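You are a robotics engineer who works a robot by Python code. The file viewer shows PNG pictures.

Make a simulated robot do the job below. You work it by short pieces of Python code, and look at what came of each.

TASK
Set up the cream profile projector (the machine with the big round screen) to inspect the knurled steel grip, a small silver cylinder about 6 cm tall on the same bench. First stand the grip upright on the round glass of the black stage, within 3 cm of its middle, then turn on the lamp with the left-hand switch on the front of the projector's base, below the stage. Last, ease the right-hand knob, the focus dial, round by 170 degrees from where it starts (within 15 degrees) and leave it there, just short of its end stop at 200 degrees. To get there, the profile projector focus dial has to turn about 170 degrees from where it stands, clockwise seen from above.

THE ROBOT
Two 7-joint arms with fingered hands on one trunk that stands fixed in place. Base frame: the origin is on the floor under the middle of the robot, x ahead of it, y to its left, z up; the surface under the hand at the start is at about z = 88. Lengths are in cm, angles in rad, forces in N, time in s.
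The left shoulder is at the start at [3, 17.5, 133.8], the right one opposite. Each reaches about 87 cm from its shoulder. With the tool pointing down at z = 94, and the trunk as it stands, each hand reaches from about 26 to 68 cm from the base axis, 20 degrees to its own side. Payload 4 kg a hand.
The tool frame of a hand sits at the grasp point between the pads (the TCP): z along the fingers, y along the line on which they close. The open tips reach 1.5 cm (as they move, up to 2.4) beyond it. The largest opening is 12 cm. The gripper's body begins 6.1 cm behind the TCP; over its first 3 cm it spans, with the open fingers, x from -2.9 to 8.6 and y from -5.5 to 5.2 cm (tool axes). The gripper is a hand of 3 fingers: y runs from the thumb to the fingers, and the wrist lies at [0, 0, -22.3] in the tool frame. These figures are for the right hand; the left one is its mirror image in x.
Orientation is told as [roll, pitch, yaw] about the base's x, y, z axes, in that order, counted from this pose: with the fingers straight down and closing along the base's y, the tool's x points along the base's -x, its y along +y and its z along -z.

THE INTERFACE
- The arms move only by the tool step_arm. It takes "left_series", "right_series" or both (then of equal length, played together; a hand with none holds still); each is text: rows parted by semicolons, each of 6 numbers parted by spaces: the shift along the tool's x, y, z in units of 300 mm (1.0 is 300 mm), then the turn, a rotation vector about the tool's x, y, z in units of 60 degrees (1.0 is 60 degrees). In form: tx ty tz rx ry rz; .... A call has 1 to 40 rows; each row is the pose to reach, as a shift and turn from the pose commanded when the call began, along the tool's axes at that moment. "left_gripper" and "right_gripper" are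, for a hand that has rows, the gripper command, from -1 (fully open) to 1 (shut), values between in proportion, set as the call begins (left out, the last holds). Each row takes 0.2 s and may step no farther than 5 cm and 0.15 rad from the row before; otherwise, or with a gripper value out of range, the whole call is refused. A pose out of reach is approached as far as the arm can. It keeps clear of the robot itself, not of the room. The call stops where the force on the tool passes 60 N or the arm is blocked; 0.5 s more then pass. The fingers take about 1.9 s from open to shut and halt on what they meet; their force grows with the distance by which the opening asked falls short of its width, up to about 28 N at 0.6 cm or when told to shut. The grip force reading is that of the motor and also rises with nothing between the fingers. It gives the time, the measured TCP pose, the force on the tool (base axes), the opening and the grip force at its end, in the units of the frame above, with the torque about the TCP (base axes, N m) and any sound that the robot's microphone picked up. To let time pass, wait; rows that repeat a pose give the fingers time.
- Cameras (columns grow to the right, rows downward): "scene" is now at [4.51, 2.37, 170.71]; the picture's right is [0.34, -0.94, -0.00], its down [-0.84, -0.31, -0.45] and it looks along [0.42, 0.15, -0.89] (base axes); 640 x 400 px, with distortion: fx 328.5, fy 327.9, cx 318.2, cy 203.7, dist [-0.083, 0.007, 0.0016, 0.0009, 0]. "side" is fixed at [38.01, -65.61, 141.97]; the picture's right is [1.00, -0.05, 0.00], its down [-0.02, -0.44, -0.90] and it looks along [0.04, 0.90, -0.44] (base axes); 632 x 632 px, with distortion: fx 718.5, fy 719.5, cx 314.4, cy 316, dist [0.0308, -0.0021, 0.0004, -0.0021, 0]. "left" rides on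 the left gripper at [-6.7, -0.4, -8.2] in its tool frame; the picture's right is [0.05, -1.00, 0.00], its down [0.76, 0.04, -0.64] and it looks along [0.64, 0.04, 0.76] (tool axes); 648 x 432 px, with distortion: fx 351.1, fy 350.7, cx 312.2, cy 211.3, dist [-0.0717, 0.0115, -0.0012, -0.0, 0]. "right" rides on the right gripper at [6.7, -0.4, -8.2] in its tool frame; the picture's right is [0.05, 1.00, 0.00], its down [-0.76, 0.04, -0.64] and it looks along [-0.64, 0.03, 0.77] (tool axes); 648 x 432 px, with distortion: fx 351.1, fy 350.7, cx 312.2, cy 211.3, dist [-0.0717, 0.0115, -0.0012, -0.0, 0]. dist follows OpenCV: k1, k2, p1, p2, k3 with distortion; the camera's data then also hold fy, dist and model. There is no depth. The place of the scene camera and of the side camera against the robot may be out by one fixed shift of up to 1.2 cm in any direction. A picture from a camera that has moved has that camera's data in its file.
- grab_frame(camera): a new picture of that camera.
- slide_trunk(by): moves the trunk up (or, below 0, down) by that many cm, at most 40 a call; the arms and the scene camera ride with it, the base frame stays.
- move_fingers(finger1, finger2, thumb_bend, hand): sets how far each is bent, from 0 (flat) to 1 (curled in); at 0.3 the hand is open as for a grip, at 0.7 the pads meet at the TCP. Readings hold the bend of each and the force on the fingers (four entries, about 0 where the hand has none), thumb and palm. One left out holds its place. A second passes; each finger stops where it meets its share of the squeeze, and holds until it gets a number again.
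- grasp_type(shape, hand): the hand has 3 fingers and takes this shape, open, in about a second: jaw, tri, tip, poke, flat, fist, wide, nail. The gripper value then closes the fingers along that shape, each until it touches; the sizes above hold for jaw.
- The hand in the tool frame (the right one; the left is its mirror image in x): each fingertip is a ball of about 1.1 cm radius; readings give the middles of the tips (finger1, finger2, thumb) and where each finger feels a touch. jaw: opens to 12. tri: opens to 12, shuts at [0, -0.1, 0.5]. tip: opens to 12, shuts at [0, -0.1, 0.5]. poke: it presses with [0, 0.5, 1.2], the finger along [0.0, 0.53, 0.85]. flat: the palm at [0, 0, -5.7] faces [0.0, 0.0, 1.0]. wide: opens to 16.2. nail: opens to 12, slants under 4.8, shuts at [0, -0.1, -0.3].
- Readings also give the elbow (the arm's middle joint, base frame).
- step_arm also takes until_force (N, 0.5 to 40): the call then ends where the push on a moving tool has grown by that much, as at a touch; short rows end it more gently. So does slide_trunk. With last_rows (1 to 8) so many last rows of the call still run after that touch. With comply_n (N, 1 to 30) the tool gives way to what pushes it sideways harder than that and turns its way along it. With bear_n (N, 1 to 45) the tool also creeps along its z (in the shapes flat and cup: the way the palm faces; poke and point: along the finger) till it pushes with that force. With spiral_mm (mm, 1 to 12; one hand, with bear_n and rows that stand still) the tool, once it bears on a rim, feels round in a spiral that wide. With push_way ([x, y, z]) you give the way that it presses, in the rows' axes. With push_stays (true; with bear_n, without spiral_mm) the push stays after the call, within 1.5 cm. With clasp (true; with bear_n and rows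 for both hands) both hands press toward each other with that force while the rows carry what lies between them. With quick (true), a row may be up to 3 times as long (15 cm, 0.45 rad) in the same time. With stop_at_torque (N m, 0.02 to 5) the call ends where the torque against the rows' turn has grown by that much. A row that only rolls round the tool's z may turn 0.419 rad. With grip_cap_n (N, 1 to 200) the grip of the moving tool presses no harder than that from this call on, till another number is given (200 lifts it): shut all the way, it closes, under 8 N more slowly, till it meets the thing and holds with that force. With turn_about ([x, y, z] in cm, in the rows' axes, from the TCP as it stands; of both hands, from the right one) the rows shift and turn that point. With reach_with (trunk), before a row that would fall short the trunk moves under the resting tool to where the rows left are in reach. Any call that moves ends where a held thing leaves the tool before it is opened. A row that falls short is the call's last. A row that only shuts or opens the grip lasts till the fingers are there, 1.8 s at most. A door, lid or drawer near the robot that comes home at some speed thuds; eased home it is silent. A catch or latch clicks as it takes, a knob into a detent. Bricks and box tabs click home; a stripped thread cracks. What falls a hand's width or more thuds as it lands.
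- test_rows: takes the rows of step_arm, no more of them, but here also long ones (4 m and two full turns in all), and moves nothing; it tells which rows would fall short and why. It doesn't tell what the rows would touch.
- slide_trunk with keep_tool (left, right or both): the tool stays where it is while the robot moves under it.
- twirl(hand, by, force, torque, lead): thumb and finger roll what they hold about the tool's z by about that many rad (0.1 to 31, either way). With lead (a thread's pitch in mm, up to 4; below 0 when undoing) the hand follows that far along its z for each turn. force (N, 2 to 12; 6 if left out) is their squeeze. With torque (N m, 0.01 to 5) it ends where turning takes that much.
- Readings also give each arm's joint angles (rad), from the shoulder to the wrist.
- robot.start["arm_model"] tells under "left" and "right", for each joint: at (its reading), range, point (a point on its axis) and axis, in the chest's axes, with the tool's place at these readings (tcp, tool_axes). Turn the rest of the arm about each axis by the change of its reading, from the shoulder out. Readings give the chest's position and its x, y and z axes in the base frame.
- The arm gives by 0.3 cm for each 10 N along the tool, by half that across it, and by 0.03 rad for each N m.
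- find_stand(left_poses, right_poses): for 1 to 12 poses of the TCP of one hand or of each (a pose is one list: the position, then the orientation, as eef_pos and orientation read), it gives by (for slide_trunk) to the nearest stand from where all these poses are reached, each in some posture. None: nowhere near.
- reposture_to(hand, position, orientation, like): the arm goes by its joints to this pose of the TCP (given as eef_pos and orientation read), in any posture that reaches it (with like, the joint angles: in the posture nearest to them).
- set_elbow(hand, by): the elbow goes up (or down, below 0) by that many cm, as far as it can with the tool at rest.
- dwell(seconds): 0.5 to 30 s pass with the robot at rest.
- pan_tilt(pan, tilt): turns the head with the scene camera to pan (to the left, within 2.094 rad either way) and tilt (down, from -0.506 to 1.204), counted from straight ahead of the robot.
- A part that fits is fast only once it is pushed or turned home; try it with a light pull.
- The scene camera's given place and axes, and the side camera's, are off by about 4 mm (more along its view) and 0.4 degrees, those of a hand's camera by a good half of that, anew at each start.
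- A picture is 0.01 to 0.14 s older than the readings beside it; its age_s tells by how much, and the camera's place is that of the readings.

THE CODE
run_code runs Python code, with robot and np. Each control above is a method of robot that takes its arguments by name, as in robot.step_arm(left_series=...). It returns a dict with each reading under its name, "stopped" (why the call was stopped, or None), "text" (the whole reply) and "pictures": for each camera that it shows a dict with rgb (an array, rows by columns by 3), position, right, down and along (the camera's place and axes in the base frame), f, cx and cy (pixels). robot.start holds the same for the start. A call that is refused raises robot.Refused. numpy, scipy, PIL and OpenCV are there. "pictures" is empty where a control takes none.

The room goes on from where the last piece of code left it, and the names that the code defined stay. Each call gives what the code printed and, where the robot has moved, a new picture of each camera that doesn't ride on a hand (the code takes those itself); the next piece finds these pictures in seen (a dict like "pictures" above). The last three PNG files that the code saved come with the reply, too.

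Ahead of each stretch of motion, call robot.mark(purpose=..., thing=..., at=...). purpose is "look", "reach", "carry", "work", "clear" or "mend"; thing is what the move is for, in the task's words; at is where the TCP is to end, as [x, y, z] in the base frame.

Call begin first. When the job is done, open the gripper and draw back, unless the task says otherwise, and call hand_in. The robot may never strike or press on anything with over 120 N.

Request:
begin()

```text
The code runs in /workdir/runs/start0.
time_s: 0.0
left_eef_pos: [38.97, 30.42, 124.83]
left_orientation: [-0.002, -0.003, 0.002]
left_contact_force: [1.1, 0.2, -0.1]
left_moment: [-0.04, 0.01, 0.0]
left_grip_width: 12.0
left_finger_force: 0.0
left_shape: jaw
left_bend: [0.3, 0.3, 0.3]
left_finger forces: [0.1, 0.0, 0.1, 0.0, 0.1, 0.0]
left_fingertips: [[-1.49, 7.09, 0.5], [1.49, 7.09, 0.51], [-0.13, -7.23, 0.26]]
left_joint angles: [0.152, 0.187, -0.063, 2.011, -0.421, 0.911, 1.611]
left_elbow: [12.36, 30.16, 163.25]
right_eef_pos: [50.74, -11.42, 128.28]
right_orientation: [-0.001, -0.001, 0.001]
right_contact_force: [0.6, -0.1, 0.2]
right_moment: [0.03, -0.01, 0.02]
right_grip_width: 12.0
right_finger_force: 0.0
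right_shape: jaw
right_bend: [0.3, 0.3, 0.3]
right_finger forces: [0.0, 0.0, 0.0, 0.0, 0.0, 0.1]
right_fingertips: [[1.51, 6.9, 0.5], [-1.51, 7.03, 0.46], [0.07, -7.24, 0.29]]
right_joint angles: [-0.312, 0.565, -0.112, 1.545, -0.312, 1.131, -1.208]
right_elbow: [23.0, -20.58, 160.69]
trunk travel left (down, up): [-40.0, 14.0]
chest position: [0.08, -0.02, 133.81]
chest axes: [[1.0, 0.0, -0.0004], [0.0, 1.0, 0.0], [0.0004, 0.0, 1.0]]
head pan, tilt: [0.351, 1.107]
at 0 s; pictures: scene, side
```

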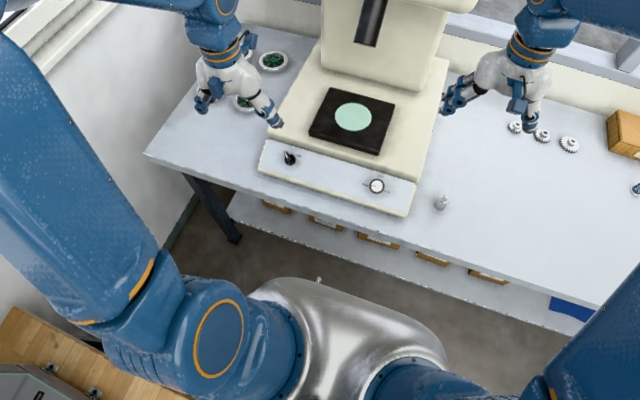

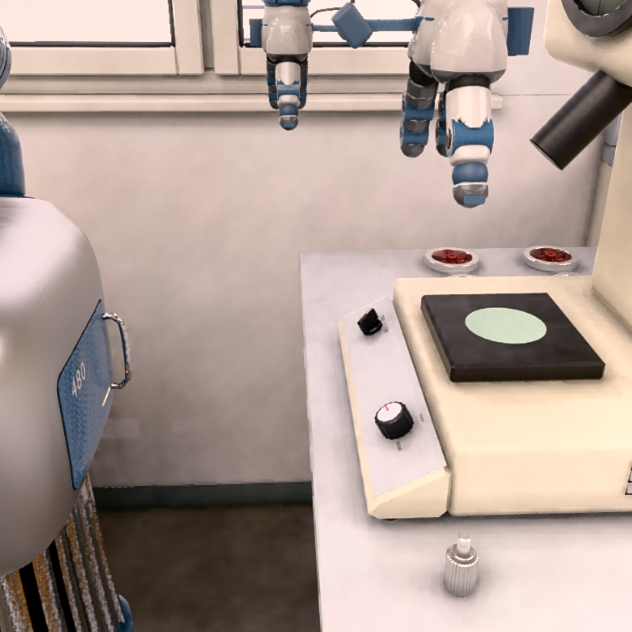

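```python
import cv2, json
from PIL import Image
print(robot.start.keys())
for k,v in robot.start['pictures'].items():
    print(k,{a:(b if a!='rgb' else b.shape) for a,b in v.items()})
P0=robot.start['pictures']
def save(name,rgb,box=None,s=1):
    im=Image.fromarray(rgb)
    if box: im=im.crop(box)
    if s!=1: im=im.resize((int(im.width*s),int(im.height*s)),Image.BICUBIC)
    im.save(name)
L0=robot.grab_frame(camera='left'); R0=robot.grab_frame(camera='right')
print(R0.keys())
print(R0['text'])
L0p=L0['pictures']['left'];R0p=R0['pictures']['right']
save('l.png',L0p['rgb'],s=1.5);save('r.png',R0p['rgb'],s=1.5)
save('s.png',P0['scene']['rgb'],(230,60,480,240),4)
print(robot.start['arm_model'])
```

```text
dict_keys(['stopped', 'text', 'time_s', 'left_eef_pos', 'left_orientation', 'left_contact_force', 'left_moment', 'left_grip_width', 'left_finger_force', 'left_shape', 'left_bend', 'left_finger forces', 'left_fingertips', 'left_joint angles', 'left_elbow', 'right_eef_pos', 'right_orientation', 'right_contact_force', 'right_moment', 'right_grip_width', 'right_finger_force', 'right_shape', 'right_bend', 'right_finger forces', 'right_fingertips', 'right_joint angles', 'right_elbow', 'trunk travel left (down, up)', 'chest position', 'chest axes', 'head pan, tilt', 'pictures', 'arm_model'])
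scene {'position': array([  4.51,   2.37, 170.71]), 'right': array([ 3.441e-01, -9.389e-01, -1.000e-04]), 'down': array([-0.8395, -0.3076, -0.448 ]), 'along': array([ 0.4206,  0.1542, -0.894 ]), 'f': 328.5, 'cx': 318.2, 'cy': 203.7, 'fy': 327.9, 'dist': array([-0.083 ,  0.007 ,  0.0016,  0.0009,  0.    ]), 'model': 'radial', 'age_s': 0.029, 'rgb': (400, 640, 3)}
right {'position': array([ 44.01, -11.99, 136.47]), 'right': array([-5.310e-02,  9.986e-01,  1.000e-04]), 'down': array([0.7651, 0.0406, 0.6426]), 'along': array([ 0.6417,  0.0342, -0.7662]), 'f': 351.1, 'cx': 312.2, 'cy': 211.3, 'fy': 350.7, 'dist': array([-0.0717,  0.0115, -0.0012, -0.    ,  0.    ]), 'model': 'radial', 'age_s': 0.036, 'rgb': (432, 648, 3)}
left {'position': array([ 45.5 ,  30.04, 133.03]), 'right': array([-0.0548, -0.9985,  0.0023]), 'down': array([-0.7653,  0.0434,  0.6423]), 'along': array([-0.6414,  0.0334, -0.7665]), 'f': 351.1, 'cx': 312.2, 'cy': 211.3, 'fy': 350.7, 'dist': array([-0.0717,  0.0115, -0.0012, -0.    ,  0.    ]), 'model': 'radial', 'age_s': 0.047, 'rgb': (432, 648, 3)}
side {'position': array([ 38.01, -65.61, 141.97]), 'right': array([ 0.999 , -0.0458,  0.    ]), 'down': array([-0.0201, -0.4377, -0.8989]), 'along': array([ 0.0412,  0.898 , -0.4382]), 'f': 718.5, 'cx': 314.4, 'cy': 316.0, 'fy': 719.5, 'dist': array([ 0.0308, -0.0021,  0.0004, -0.0021,  0.    ]), 'model': 'radial', 'age_s': 0.051, 'rgb': (632, 632, 3)}
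dict_keys(['stopped', 'text', 'taken', 'pictures'])
taken
{'left': {'at': [0.15184, 0.18745, -0.06336, 2.00992, -0.42097, 0.91089, 1.61164], 'range': [[-2.25147, 2.25147], [-1.46608, 2.05949], [-2.56563, 2.56563], [0.03491, 2.56563], [-2.86234, 2.86234], [-2.00713, 2.00713], [-3.00197, 3.00197]], 'point': [[2.96, 12.01, -15.01], [2.95, 17.5, 0.02], [4.79, 21.12, 9.14], [12.53, 30.07, 29.53], [22.37, 31.14, 26.11], [38.88, 30.45, 13.34], [38.89, 30.45, 6.34]], 'axis': [[-0.0003, 0.3429, 0.9394], [-0.1511, 0.9286, -0.339], [-0.1839, -0.3633, -0.9133], [-0.2124, 0.9219, -0.324], [-0.7905, 0.0329, 0.6116], [0.0409, 0.9992, -0.0008], [-0.0017, 0.0009, 1.0]], 'slides': [False, False, False, False, False, False, False], 'tcp': [38.92, 30.43, -8.92], 'tool_axes': [[-1.0, 0.0002, -0.0017], [0.0002, 1.0, -0.0009], [0.0017, -0.0009, -1.0]]}, 'right': {'at': [-0.31241, 0.56496, -0.11222, 1.54462, -0.31224, 1.13132, -1.20812], 'range': [[-2.25147, 2.25147], [-1.46608, 2.05949], [-2.56563, 2.56563], [0.03491, 2.56563], [-2.86234, 2.86234], [-2.00713, 2.00713], [-3.00197, 3.00197]], 'point': [[2.96, -12.02, -15.01], [2.95, -17.51, 0.02], [8.03, -18.85, 8.51], [22.9, -20.83, 26.7], [32.97, -18.19, 25.62], [50.65, -11.49, 16.74], [50.65, -11.49, 9.74]], 'axis': [[0.0003, 0.3429, -0.9394], [-0.3074, 0.8939, 0.3262], [0.5091, -0.1351, 0.85], [-0.2155, 0.9361, 0.2779], [0.8463, 0.321, -0.4251], [-0.3548, 0.935, -0.0002], [0.0004, 0.0, -1.0]], 'slides': [False, False, False, False, False, False, False], 'tcp': [50.66, -11.49, -5.52], 'tool_axes': [[-1.0, 0.0, -0.0004], [0.0, 1.0, -0.0001], [0.0004, 0.0, -1.0]]}}
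at 0 s; pictures: l.png, r.png, s.png
```

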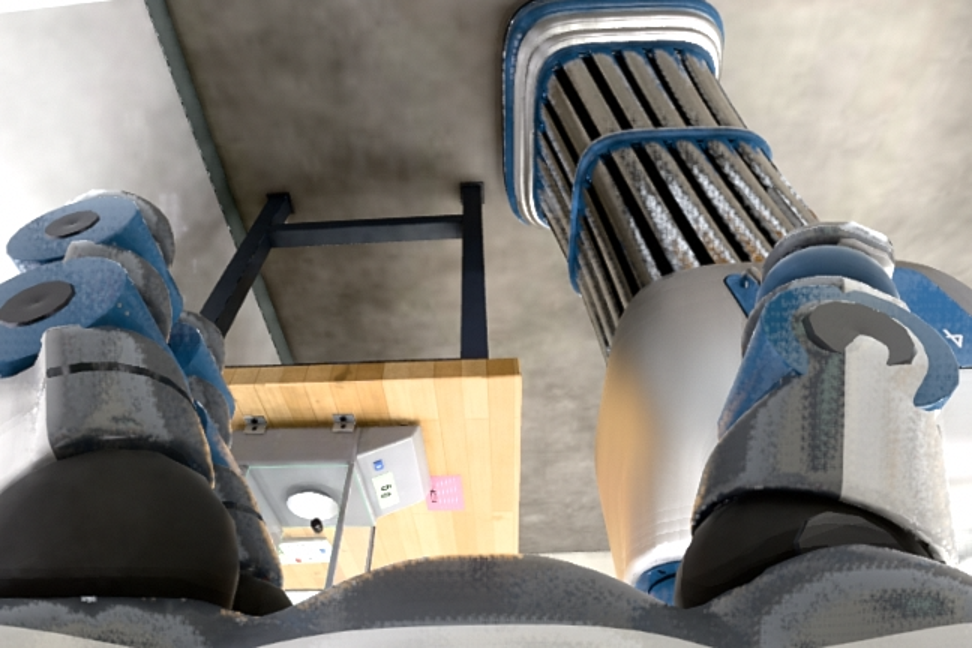

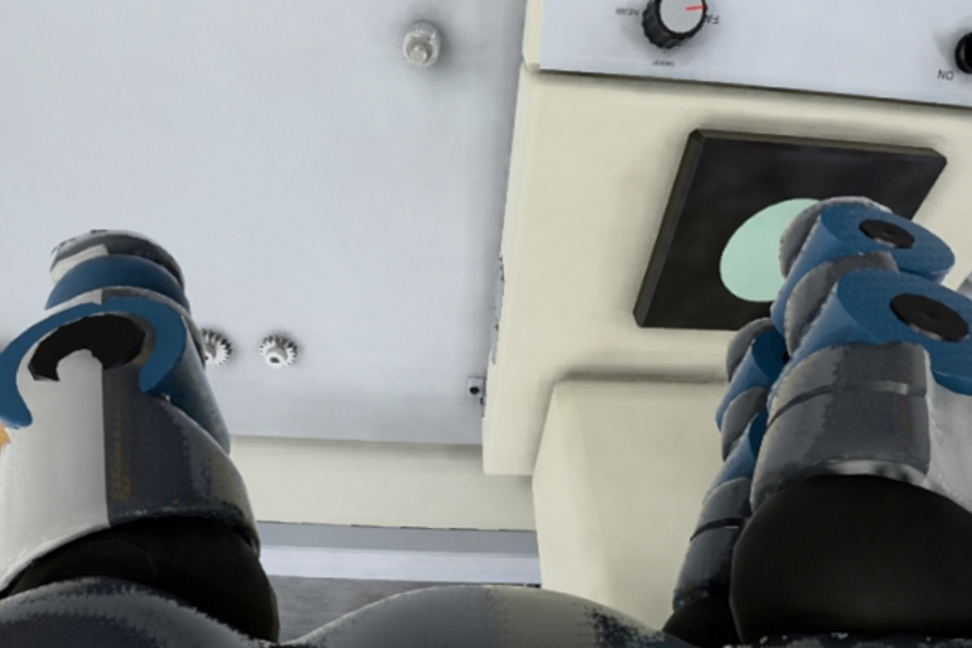

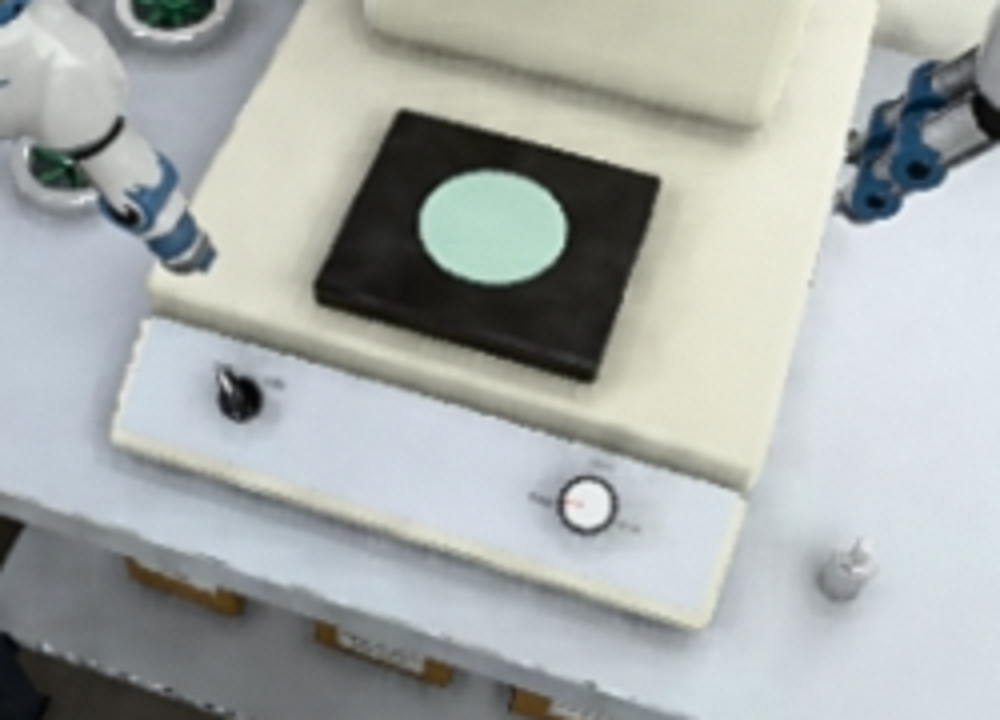

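```python
save('a.png',P0['side']['rgb'],(325,280,465,460),6)
save('b.png',P0['side']['rgb'],(400,500,520,620),7)
save('c.png',R0p['rgb'],(240,0,648,120),3)
```

```text
at 0 s; pictures: a.png, b.png, c.png
```

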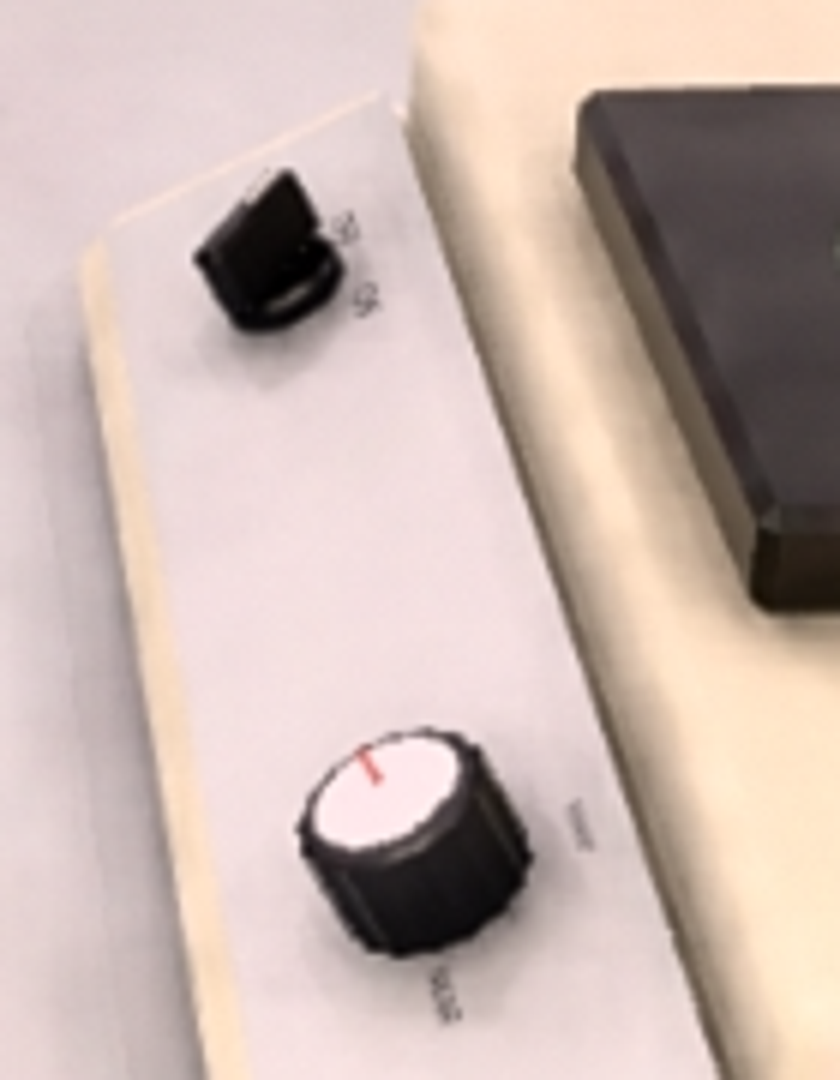

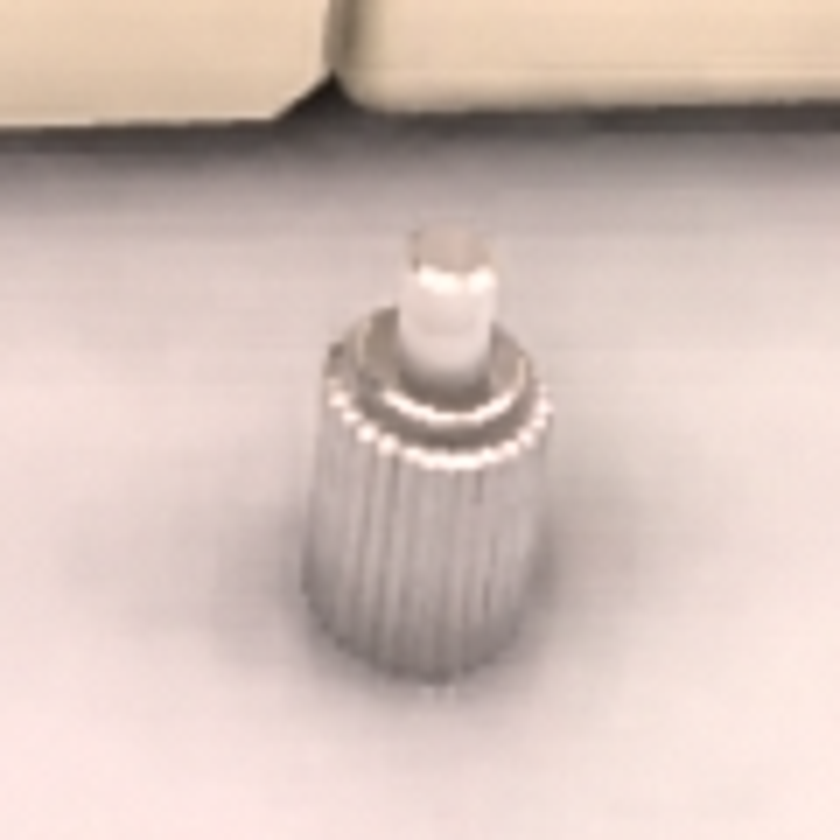

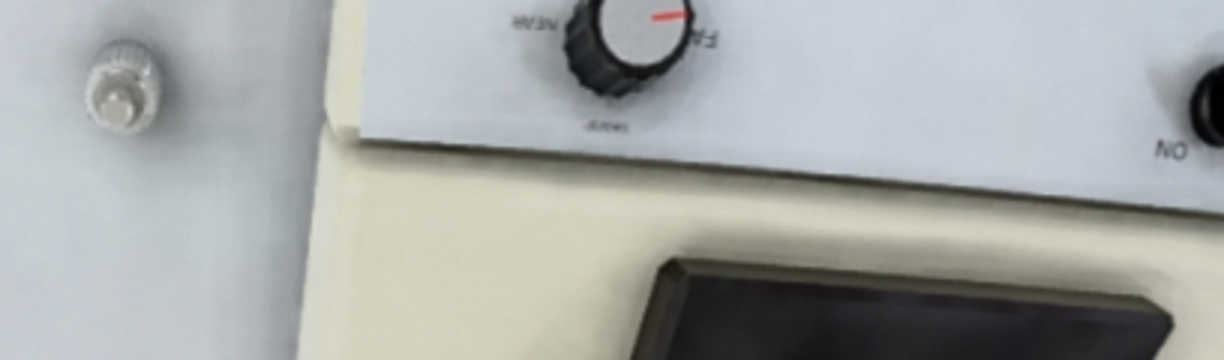

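```python
from scipy.spatial.transform import Rotation as Rot
np.set_printoptions(precision=2,suppress=True,linewidth=150)
def Kof(p): return np.array([[p['f'],0,p['cx']],[0,p.get('fy',p['f']),p['cy']],[0,0,1.]])
def ray(p,uv):
    x=cv2.undistortPointsIter(np.array([[uv]],float),Kof(p),np.array(p['dist'],float),None,None,(3,100,1e-9))[0,0]
    d=x[0]*np.array(p['right'])+x[1]*np.array(p['down'])+np.array(p['along'])
    return np.array(p['position'],float),d/np.linalg.norm(d)
def proj(p,X):
    X=np.atleast_2d(np.array(X,float))-p['position']
    R=np.array([p['right'],p['down'],p['along']])
    Xc=X@R.T
    uv,_=cv2.projectPoints(Xc,np.zeros(3),np.zeros(3),Kof(p),np.array(p['dist'],float))
    return uv[:,0,:].squeeze()
def tri(*obs):
    A=np.zeros((3,3));b=np.zeros(3)
    rs=[ray(p,uv) for p,uv in obs]
    for o,d in rs:
        M=np.eye(3)-np.outer(d,d);A+=M;b+=M@o
    X=np.linalg.solve(A,b)
    return X,[round(float(np.linalg.norm(np.cross(X-o,d))),2) for o,d in rs]
def onz(p,uv,z):
    o,d=ray(p,uv);return o+d*(z-o[2])/d[2]
def onplane(p,uv,X,n):
    o,d=ray(p,uv);return o+d*((X-o)@n)/(d@n)
def cz(X,Y,box,s): return (box[0]+X/s-.5,box[1]+Y/s-.5)
S=P0['side'];C=P0['scene'];H=R0p
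sa=lambda x,y:cz(x,y,(325,280),6); sb=lambda x,y:cz(x,y,(400,500),7); hc=lambda x,y:cz(x,y,(240,0),3); cs=lambda x,y:cz(x,y,(230,60),4); hr=lambda x,y:cz(x,y,(0,0),1.5)
print('grip top',tri((S,sb(451,250)),(H,hc(115,108)),(C,cs(860,548))))
print('grip top SH',tri((S,sb(451,250)),(H,hc(115,108))))
print('knob top',tri((S,sa(387,790)),(H,hc(643,20)),(C,cs(588,505))))
print('knob top SH',tri((S,sa(387,790)),(H,hc(643,20))))
print('glass',tri((S,(505.5,325)),(C,cs(493,227))))
print('stage FR top',tri((S,sa(775,510)),(H,hc(683,278)),(C,cs(592,365))))
print('stage FL top',tri((S,sa(598,93)),(H,hc(1168,320)),(C,cs(318,288))))
print('stage BR',tri((S,(602,364)),(H,hr(644,326)),(C,cs(659,178))))
print('stage BL',tri((S,(547,293)),(C,cs(402,111))))
print('NEAR',tri((S,sa(445,995)),(H,hc(535,22)),(C,cs(628,527))))
print('SHARP',tri((S,sa(580,825)),(H,hc(607,126)),(C,cs(602,463))))
print('ON',tri((S,sa(366,300)),(H,hc(1171,150)),(C,cs(275,384))))
print('panel BR',tri((S,(445,467)),(H,hc(361,138)),(C,cs(742,495))))
print('panel FR',tri((S,(375,497)),(C,cs(703,615))))
print('panel FL',tri((S,sa(105,235)),(C,cs(120,428))))
print('panel BL',tri((S,sa(385,95)),(C,cs(152,320))))
print('lens tip',tri((S,(548,153)),(C,(365,43))))
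save('a.png',P0['side']['rgb'],(400,0,632,400),3)
save('b.png',P0['scene']['rgb'],(280,0,480,100),5)
save('c.png',P0['scene']['rgb'],(270,135,320,180),16)
```

```text
grip top (array([ 54.  , -15.26,  94.51]), [0.19, 0.13, 0.07])
grip top SH (array([ 54.01, -15.3 ,  94.6 ]), [0.16, 0.16])
knob top (array([49.56,  2.74, 96.44]), [0.09, 0.13, 0.05])
knob top SH (array([49.56,  2.83, 96.33]), [0.1, 0.1])
glass (array([ 66.02,  14.76, 100.97]), [0.04, 0.04])
stage FR top (array([ 57.04,   5.13, 100.86]), [0.2, 0.33, 0.17])
stage FL top (array([ 57.05,  24.2 , 100.84]), [0.34, 0.28, 0.08])
stage BR (array([ 74.46,   5.23, 100.7 ]), [0.18, 0.4, 0.37])
stage BL (array([ 74.58,  24.37, 100.88]), [0.03, 0.03])
NEAR (array([50.34, -0.24, 93.9 ]), [0.11, 0.18, 0.1])
SHARP (array([53.33,  2.7 , 95.65]), [0.12, 0.22, 0.19])
ON (array([52.33, 25.8 , 94.95]), [0.11, 0.17, 0.08])
panel BR (array([54.19, -6.51, 95.74]), [0.14, 0.3, 0.24])
panel FR (array([46.95, -6.7 , 92.03]), [0.12, 0.12])
panel FL (array([47.02, 35.83, 91.9 ]), [0.01, 0.01])
panel BL (array([54.22, 36.  , 95.66]), [0.08, 0.08])
lens tip (array([ 68.29,  14.67, 122.81]), [0.08, 0.08])
at 0 s; pictures: a.png, b.png, c.png
```

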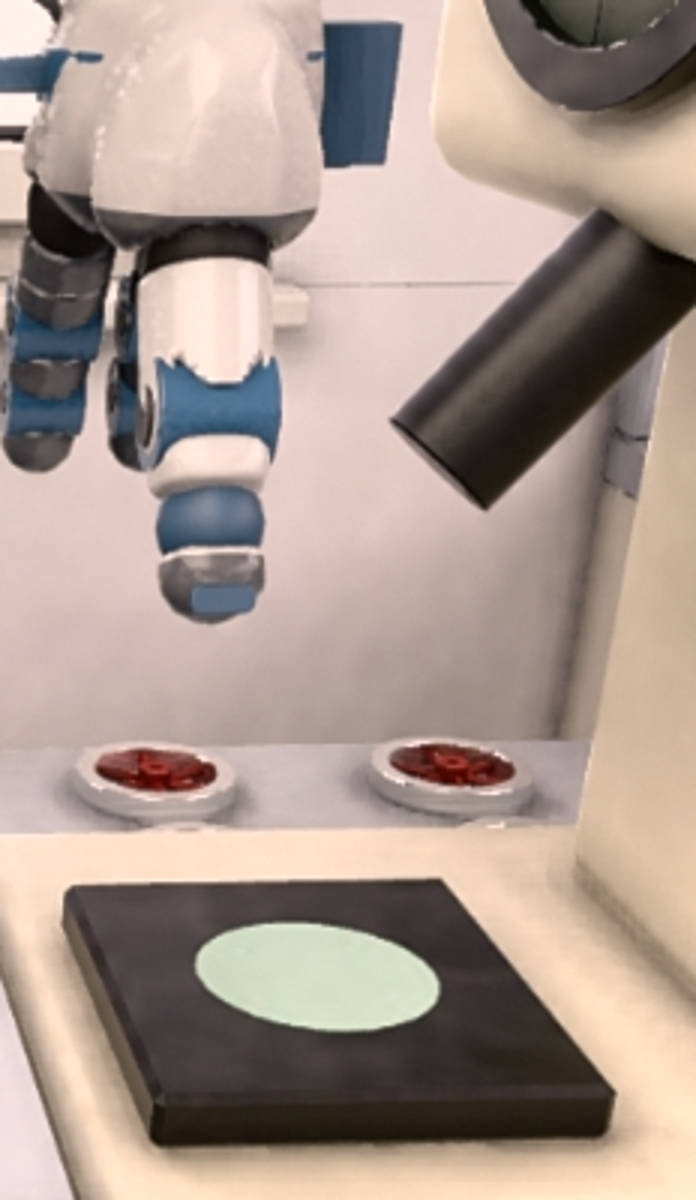

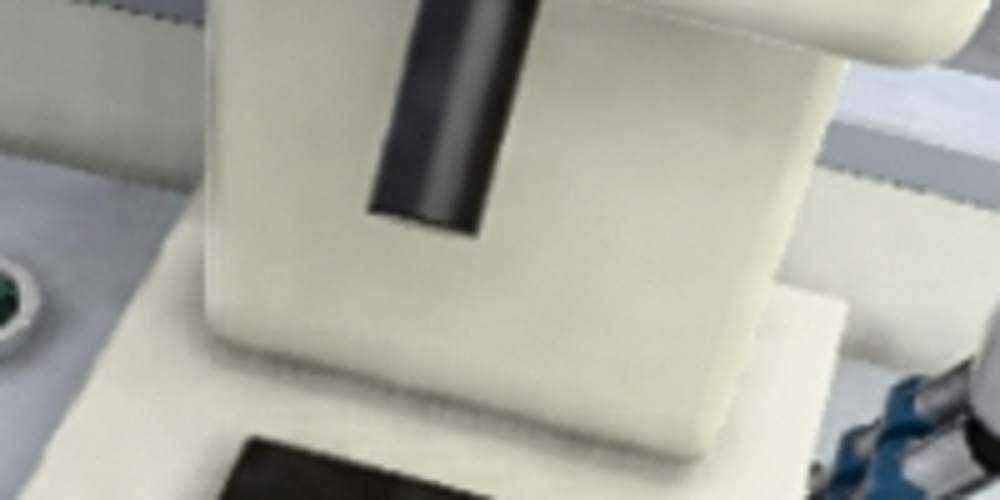

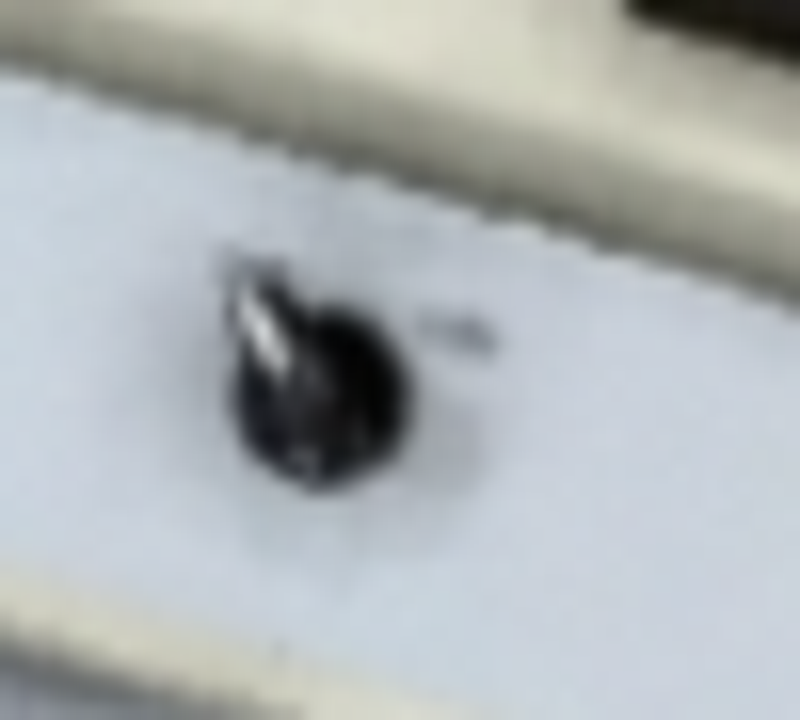

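```python
R00=np.diag([-1.,1,-1])
def Rof(o): return Rot.from_euler('xyz',o).as_matrix()@R00
def oof(R): return Rot.from_matrix(R@R00.T).as_euler('xyz')
def Rt(tilt,yaw=0,roll=0):
    return Rot.from_euler('xyz',[0,-np.radians(tilt),np.radians(yaw)]).as_matrix()@R00@Rot.from_euler('z',np.radians(roll)).as_matrix()
last=robot.start
cmd={h:(np.array(last[h+'_eef_pos'],float),Rof(last[h+'_orientation'])) for h in('left','right')}
def tips(r,h): return np.array(r[h+'_eef_pos'])+np.array(r[h+'_fingertips'])@Rof(r[h+'_orientation']).T
def overlay(name,p,pts,box,s,rad=None):
    im=np.array(Image.fromarray(p['rgb']).crop(box).resize((int((box[2]-box[0])*s),int((box[3]-box[1])*s)),Image.BICUBIC))
    for X in pts:
        uv=proj(p,X);c=(int((uv[0]+.5-box[0])*s),int((uv[1]+.5-box[1])*s))
        cv2.circle(im,c,2,(255,0,0),-1)
        if rad: cv2.circle(im,c,int(rad*p['f']/((X-p['position'])@p['along'])*s),(0,255,0),1)
    Image.fromarray(im).save(name)
T=list(tips(last,'right'))+list(tips(last,'left'))
overlay('a.png',S,T,(250,60,520,230),4,1.1)
overlay('b.png',C,T,(180,60,560,150),3,1.1)
def ony(p,uv,y): return onplane(p,uv,np.array([0,y,0.]),np.array([0,1.,0]))
print('base side top front',ony(S,(451,462),-7.2),'bottom',ony(S,(455,514),-7.2),ony(S,(600,512),-7.2))
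print('stage bottom FR',ony(S,sa(765,608),4.9))
print('blue plate',ony(S,(533,8),-11.4),ony(S,(529,54),-11.4))
print('lens',ony(S,(530,140),14.7),ony(S,(562,169),14.7),ony(S,(599,70),14.7))
print('head corner',tri((S,(549,53)),(C,(465,12))))
g=np.array([54,-15.3,94.55])
for nm,uv in dict(bodytop=sb(437,390),bottom=sb(424,585)).items(): print(nm,ony(S,uv,-15.3))
print(ony(S,sb(322,385),-15.3),ony(S,sb(552,398),-15.3))
def rowsfor(h,poses,base=None):
    p0,R0=base or cmd[h]
    return '; '.join(' '.join('%.5f'%v for v in np.r_[R0.T@(p-p0)/30,Rot.from_matrix(R0.T@R).as_rotvec()/np.radians(60)]) for p,R in poses)
A=np.array
ps=[(A([51,-15.3,99.]),Rt(30)),(A([54,-15.3,91.3]),Rt(30)),(A([53,-15,107.]),Rt(30,5)),(A([66,14.75,107.]),Rt(30,22)),(A([66,14.75,103.7]),Rt(30,22)),(A([58,10,112.]),Rt(30,15)),(A([46,2.74,103.]),Rt(27.5)),(A([49.8,2.74,96.]),Rt(27.5)),(A([49.8,2.74,96.]),Rt(27.5,0,85)),(A([49.8,2.74,96.]),Rt(27.5,0,170))]
print(robot.test_rows(right_series=rowsfor('right',ps))['text'])
ps=[(A([46,28,103.]),Rt(27.5,0,-45)),(A([49.8,28,96.]),Rt(27.5,0,-45)),(A([49.8,28,96.]),Rt(27.5,0,45))]
print(robot.test_rows(left_series=rowsfor('left',ps))['text'])
```

```text
base side top front [54.56 -7.2  96.72] bottom [55.55 -7.2  89.95] [71.09 -7.2  89.67]
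stage bottom FR [57.15  4.9  98.9 ]
blue plate [ 55.85 -11.4  139.14] [ 55.98 -11.4  136.12]
lens [ 65.99  14.7  124.23] [ 70.15  14.7  120.88] [ 72.5   14.7  131.61]
head corner (array([ 61.46,  -2.59, 136.71]), [1.7, 1.7])
bodytop [ 54.19 -15.3   92.19]
bottom [ 54.32 -15.3   88.68]
[ 52.62 -15.3   92.35] [ 55.76 -15.3   91.99]
every row is in reach
right fingertips at the last pose, as now bent (base frame): [[52.4, -3.9, 96.8], [49.7, -4.5, 95.4], [48.8, 9.8, 95.2]]
every row is in reach
left fingertips at the last pose, as now bent (base frame): [[55.4, 32.0, 98.4], [53.5, 34.1, 97.4], [45.3, 23.0, 93.4]]
at 0 s; pictures: scene, side, a.png, b.png
```

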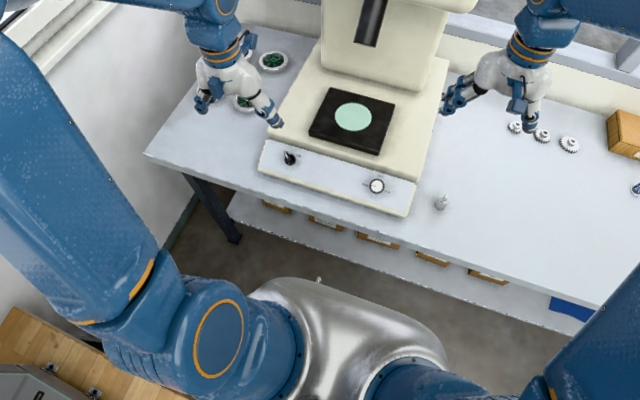

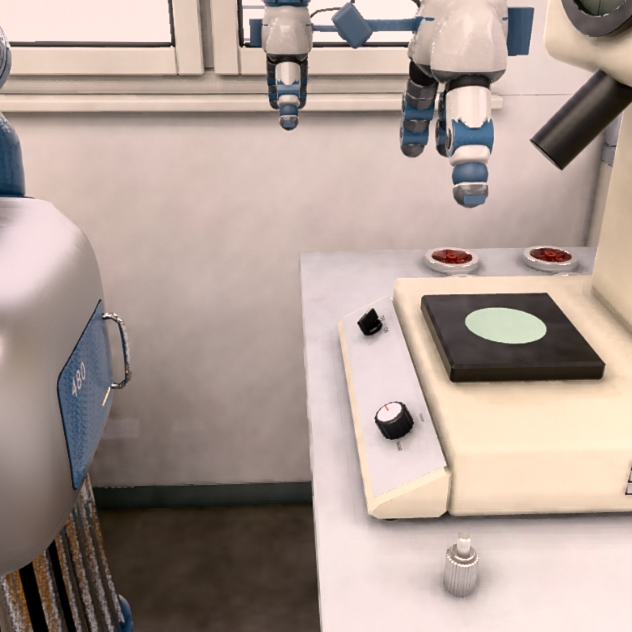

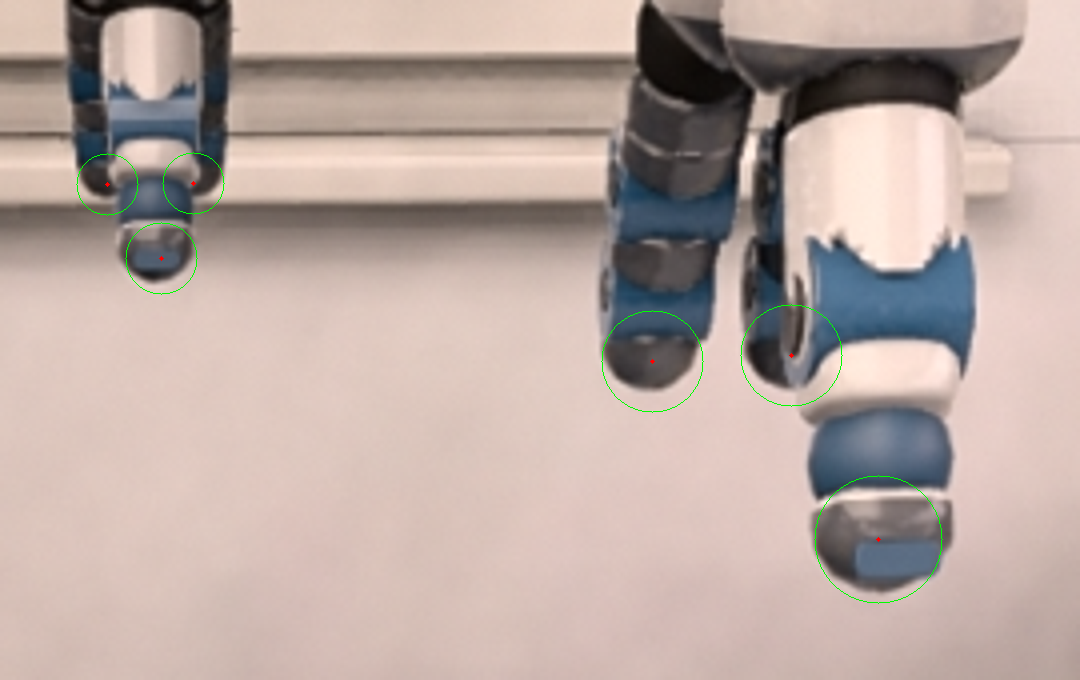

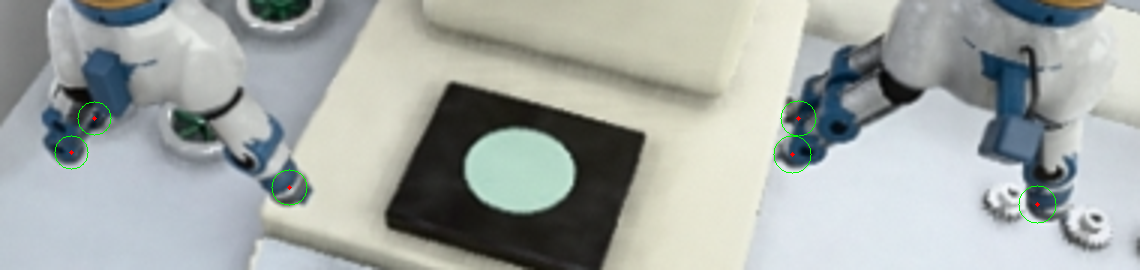

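```python
from scipy.spatial.transform import Slerp
from scipy.interpolate import CubicSpline, PchipInterpolator
print('head near corner',onz(C,(470,8),132),'far',ony(S,(549,53),31))
def path(h,wps,step=3.0,astep=0.11,n=None):
    pts=[cmd[h]]+list(wps)
    Ps=A([p for p,_ in pts]);Rs=Rot.from_matrix([R for _,R in pts])
    d=[max(np.linalg.norm(Ps[i+1]-Ps[i])/step,(Rs[i].inv()*Rs[i+1]).magnitude()/astep,1e-3) for i in range(len(pts)-1)]
    s=np.r_[0,np.cumsum(d)]
    f=PchipInterpolator(s,Ps) if len(pts)>2 else (lambda t:Ps[0]+np.outer(t/s[-1],Ps[1]-Ps[0]))
    sl=Slerp(s,Rs)
    n=n or int(np.ceil(s[-1]))+2
    k=np.arange(n);w=np.minimum(1,np.minimum((k+.8)/2.2,(n-k-.3)/2.6));u=np.clip(np.cumsum(w)/w.sum()*s[-1],0,s[-1])
    return list(zip(f(u),sl(u).as_matrix()))
def show(r,hs=('right',)):
    print('t',r['time_s'],'stopped',r['stopped'])
    for h in hs:
        print(h,{k[len(h)+1:]:v for k,v in r.items() if k.startswith(h+'_')})
    for l in r['text'].split('\n'):
        if not l.startswith(('left_','right_','time_s','chest axes','head pan','trunk travel')): print('  ',l)
def go(right=None,left=None,**kw):
    global last
    a={}
    if right is not None:a['right_series']=rowsfor('right',right)
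    if left is not None:a['left_series']=rowsfor('left',left)
    r=robot.step_arm(**a,**kw);last=r
    for h,ps in(('right',right),('left',left)):
        if ps is not None:
            cmd[h]=ps[-1] if not r['stopped'] else (A(r[h+'_eef_pos'],float),Rof(r[h+'_orientation']))
    show(r,[h for h,ps in(('right',right),('left',left)) if ps is not None])
    return r
gw=lambda w:1-2*w/12
def grab(c): return robot.grab_frame(camera=c)['pictures'][c]
Rg=Rt(30)
G=A([54.1,-15.3,90.7])-0.8*Rg[:,2]
pre=G-8*Rg[:,2]
robot.mark(purpose='reach',thing='knurled steel grip',at=list(map(float,G)))
r=go(right=path('right',[(pre-9*Rg[:,2]+A([2,0,1]),Rt(24)),(pre,Rg)]),right_gripper=gw(6.5))
H1=grab('right');save('a.png',H1['rgb'],s=2)
```

```text
head near corner [ 75.16  -4.5  132.  ] far [ 72.62  31.   131.65]
t 3.1 stopped None
right {'eef_pos': [49.75, -15.36, 98.21], 'orientation': [-0.002, -0.521, 0.002], 'contact_force': [0.4, 0.4, -0.3], 'moment': [-0.02, 0.02, 0.01], 'grip_width': 6.42, 'finger_force': 0.0, 'shape': 'jaw', 'bend': [0.49, 0.49, 0.49], 'finger forces': [0.0, 0.1, 0.1, 0.0, 0.1, 0.0], 'fingertips': [[1.45, 4.32, 0.51], [-1.48, 4.31, 0.5], [-0.01, -4.33, 0.37]], 'joint angles': [-0.569, 1.269, -0.752, 2.061, -0.412, -0.534, -0.82], 'elbow': [31.94, -5.28, 146.08]}
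   right joints allow a turn about the tool's z of: [6.283, -3.316]
   chest position: [0.08, -0.02, 133.81]
at 3 s; pictures: scene, side, a.png
```

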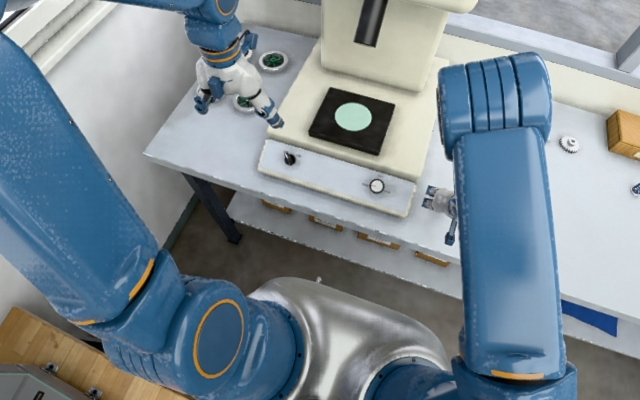

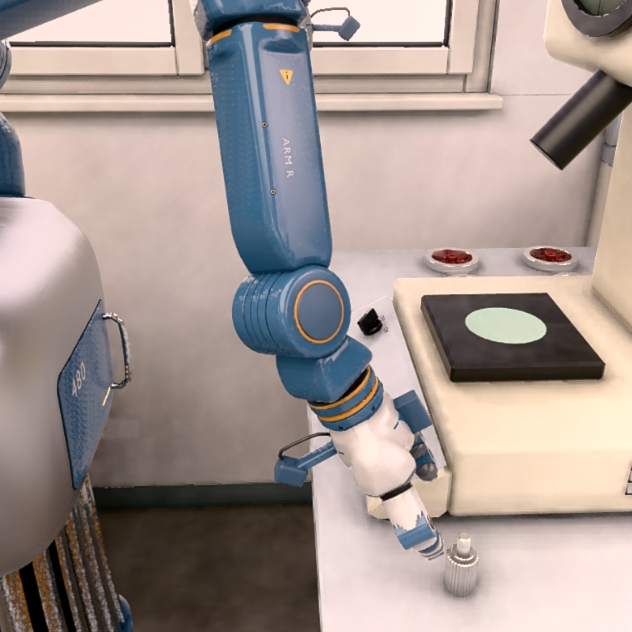

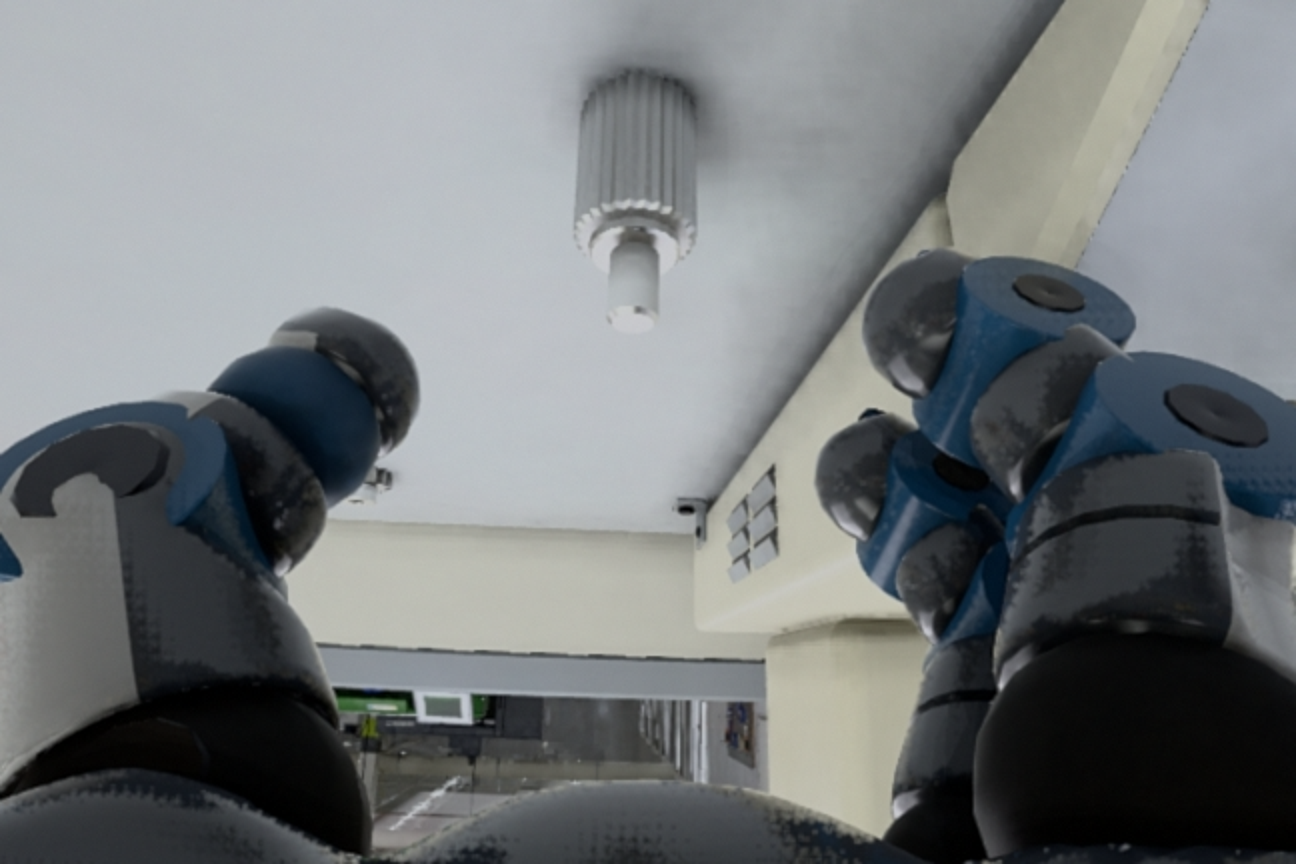

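```python
h2=lambda x,y:cz(x,y,(0,0),2)
X,e=tri((H1,h2(633,318)),(H,hc(115,108)));print(X,e)
print(tri((H1,h2(633,318)),(H,hc(115,108)),(S,sb(451,250))))
def onx(p,uv,x): return onplane(p,uv,A([x,0,0.]),A([1.,0,0]))
print('body top sides',onx(H1,h2(573,235),X[0]),onx(H1,h2(697,238),X[0]))
print('bottom front',onx(H1,h2(638,68),X[0]-1.5),'top front',onx(H1,h2(635,203),X[0]-1.5))
```

```text
[ 53.9  -15.24  94.33] [0.06, 0.06]
(array([ 54.03, -15.21,  94.37]), [0.12, 0.16, 0.22])
body top sides [ 53.9  -16.65  92.17] [ 53.9  -13.69  92.07]
bottom front [ 52.4  -15.28  88.35] top front [ 52.4  -15.27  92.31]
at 3 s; pictures: none, as the robot has not moved
```

```python
GA=A([53.95,-15.2,90.6])
G=GA-0.55*Rg[:,2]
robot.mark(purpose='reach',thing='knurled steel grip',at=list(map(float,G)))
r=go(right=path('right',[(G,Rg)],step=2.2))
if not r['stopped']:
    r=go(right=[cmd['right']],right_gripper=1,grip_cap_n=14)
H2=grab('right');save('a.png',H2['rgb'],s=1.5)
S2=grab('side');save('b.png',S2['rgb'],(380,480,530,630),6)
```

```text
t 4.8 stopped None
right {'eef_pos': [53.56, -15.13, 91.07], 'orientation': [-0.002, -0.521, 0.002], 'contact_force': [0.4, 0.3, 0.3], 'moment': [0.03, -0.03, 0.03], 'grip_width': 6.42, 'finger_force': 0.1, 'shape': 'jaw', 'bend': [0.49, 0.49, 0.49], 'finger forces': [0.0, 0.0, 0.0, 0.0, 0.0, 0.1], 'fingertips': [[1.45, 4.32, 0.51], [-1.48, 4.31, 0.5], [-0.01, -4.33, 0.37]], 'joint angles': [-0.442, 1.459, -0.7, 1.78, -0.391, -0.476, -0.798], 'elbow': [34.37, -6.26, 138.96]}
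   right joints allow a turn about the tool's z of: [6.283, -3.142]
   chest position: [0.08, -0.01, 133.81]
t 7.1 stopped None
right {'eef_pos': [53.58, -15.09, 91.04], 'orientation': [-0.002, -0.521, 0.003], 'contact_force': [-0.6, 0.1, 1.0], 'mean force': [-0.1, -0.05, 0.17], 'moment': [0.05, 0.0, 0.0], 'grip_width': 2.23, 'finger_force': 8.6, 'shape': 'jaw', 'bend': [0.65, 0.61, 0.61], 'finger forces': [1.1, 0.3, 0.1, 0.0, 0.9, 0.1], 'fingertips': [[1.65, 1.57, 0.62], [-1.55, 2.2, 0.48], [0.07, -2.53, 0.36]], 'touch': [[0.94, 1.12, 0.97], [-1.33, 1.34, 0.29], [-0.2, -1.44, 0.42]], 'joint angles': [-0.442, 1.461, -0.7, 1.778, -0.391, -0.476, -0.798], 'elbow': [34.37, -6.26, 138.96]}
   right joints allow a turn about the tool's z of: [6.283, -3.142]
   chest position: [0.07, -0.01, 133.8]
at 7 s; pictures: scene, side, a.png, b.png
```

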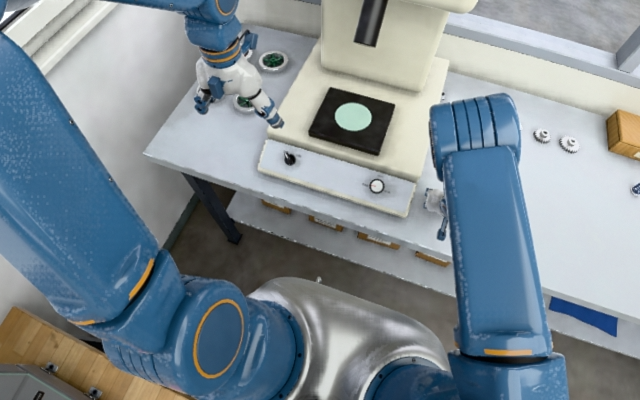

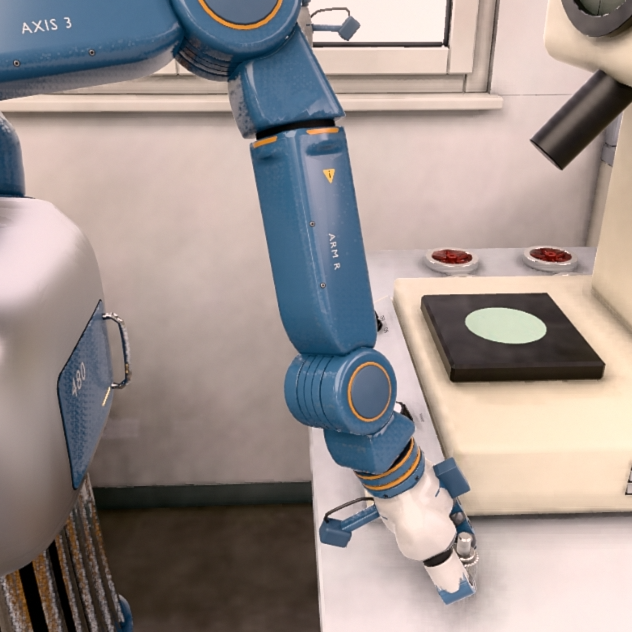

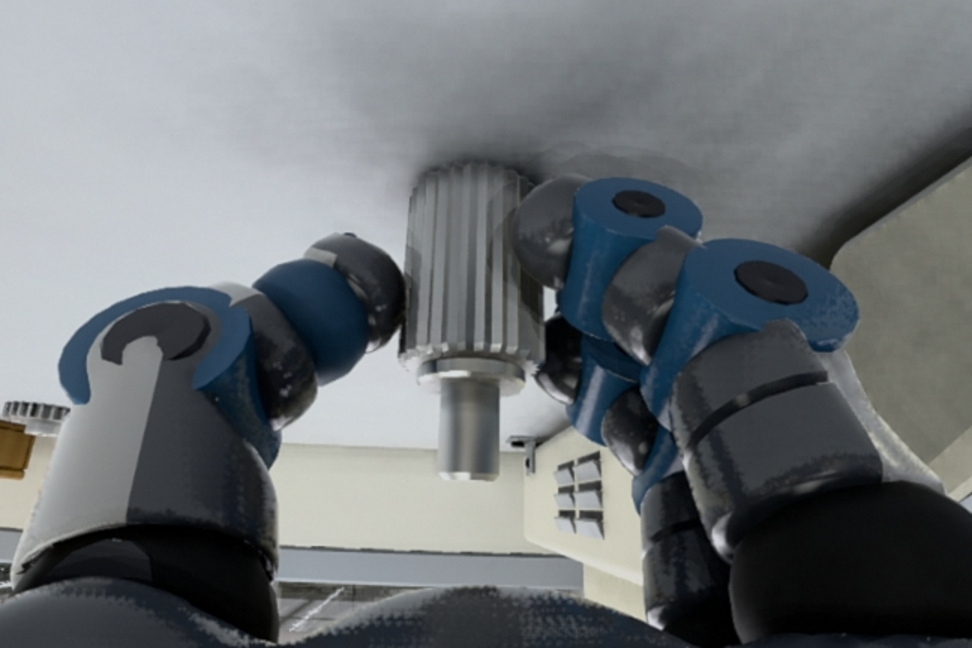

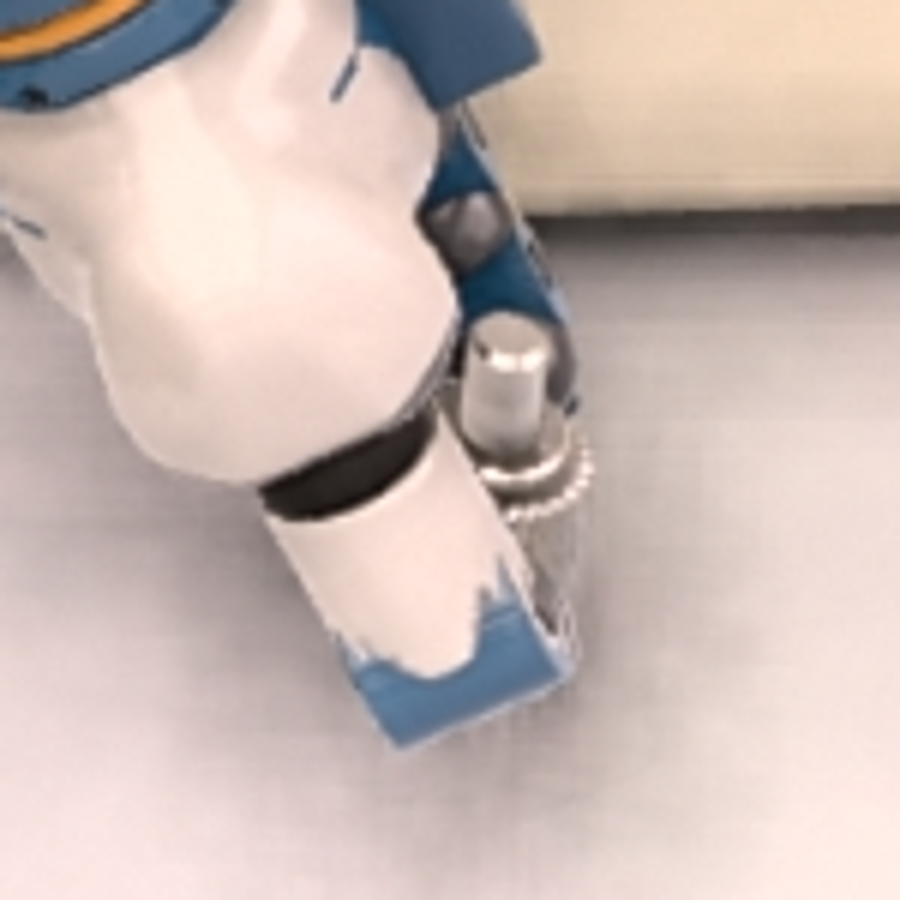

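```python
robot.mark(purpose='carry',thing='knurled steel grip',at=[65.7,14.6,103.7])
p0=cmd['right'][0].copy()
r=go(right=[(p0+A([0,0,z]),Rg) for z in (0.05,0.3,0.9,2.0,3.4,4.5,5)])
H3=grab('right');save('a.png',H3['rgb'],s=1.5)
S3=grab('side');save('b.png',S3['rgb'],(380,450,530,630),5)
```

```text
t 8.8 stopped None
right {'eef_pos': [53.48, -15.32, 95.96], 'orientation': [-0.002, -0.521, 0.003], 'contact_force': [-0.9, 0.4, -2.0], 'moment': [-0.03, 0.0, 0.0], 'grip_width': 2.07, 'finger_force': 13.7, 'shape': 'jaw', 'bend': [0.72, 0.62, 0.62], 'finger forces': [4.0, 7.2, 0.1, 0.0, 10.7, 0.0], 'fingertips': [[1.54, 1.47, 0.42], [-1.63, 2.26, 0.49], [0.02, -2.31, 0.15]], 'touch': [[0.87, 1.05, 1.54], [-1.38, 1.39, 0.28], [-0.14, -1.33, 0.38]], 'joint angles': [-0.482, 1.318, -0.707, 1.878, -0.449, -0.438, -0.801], 'elbow': [33.31, -7.16, 143.69]}
   right joints allow a turn about the tool's z of: [6.283, -3.316]
   chest position: [0.1, -0.03, 133.8]
at 9 s; pictures: scene, side, a.png, b.png
```

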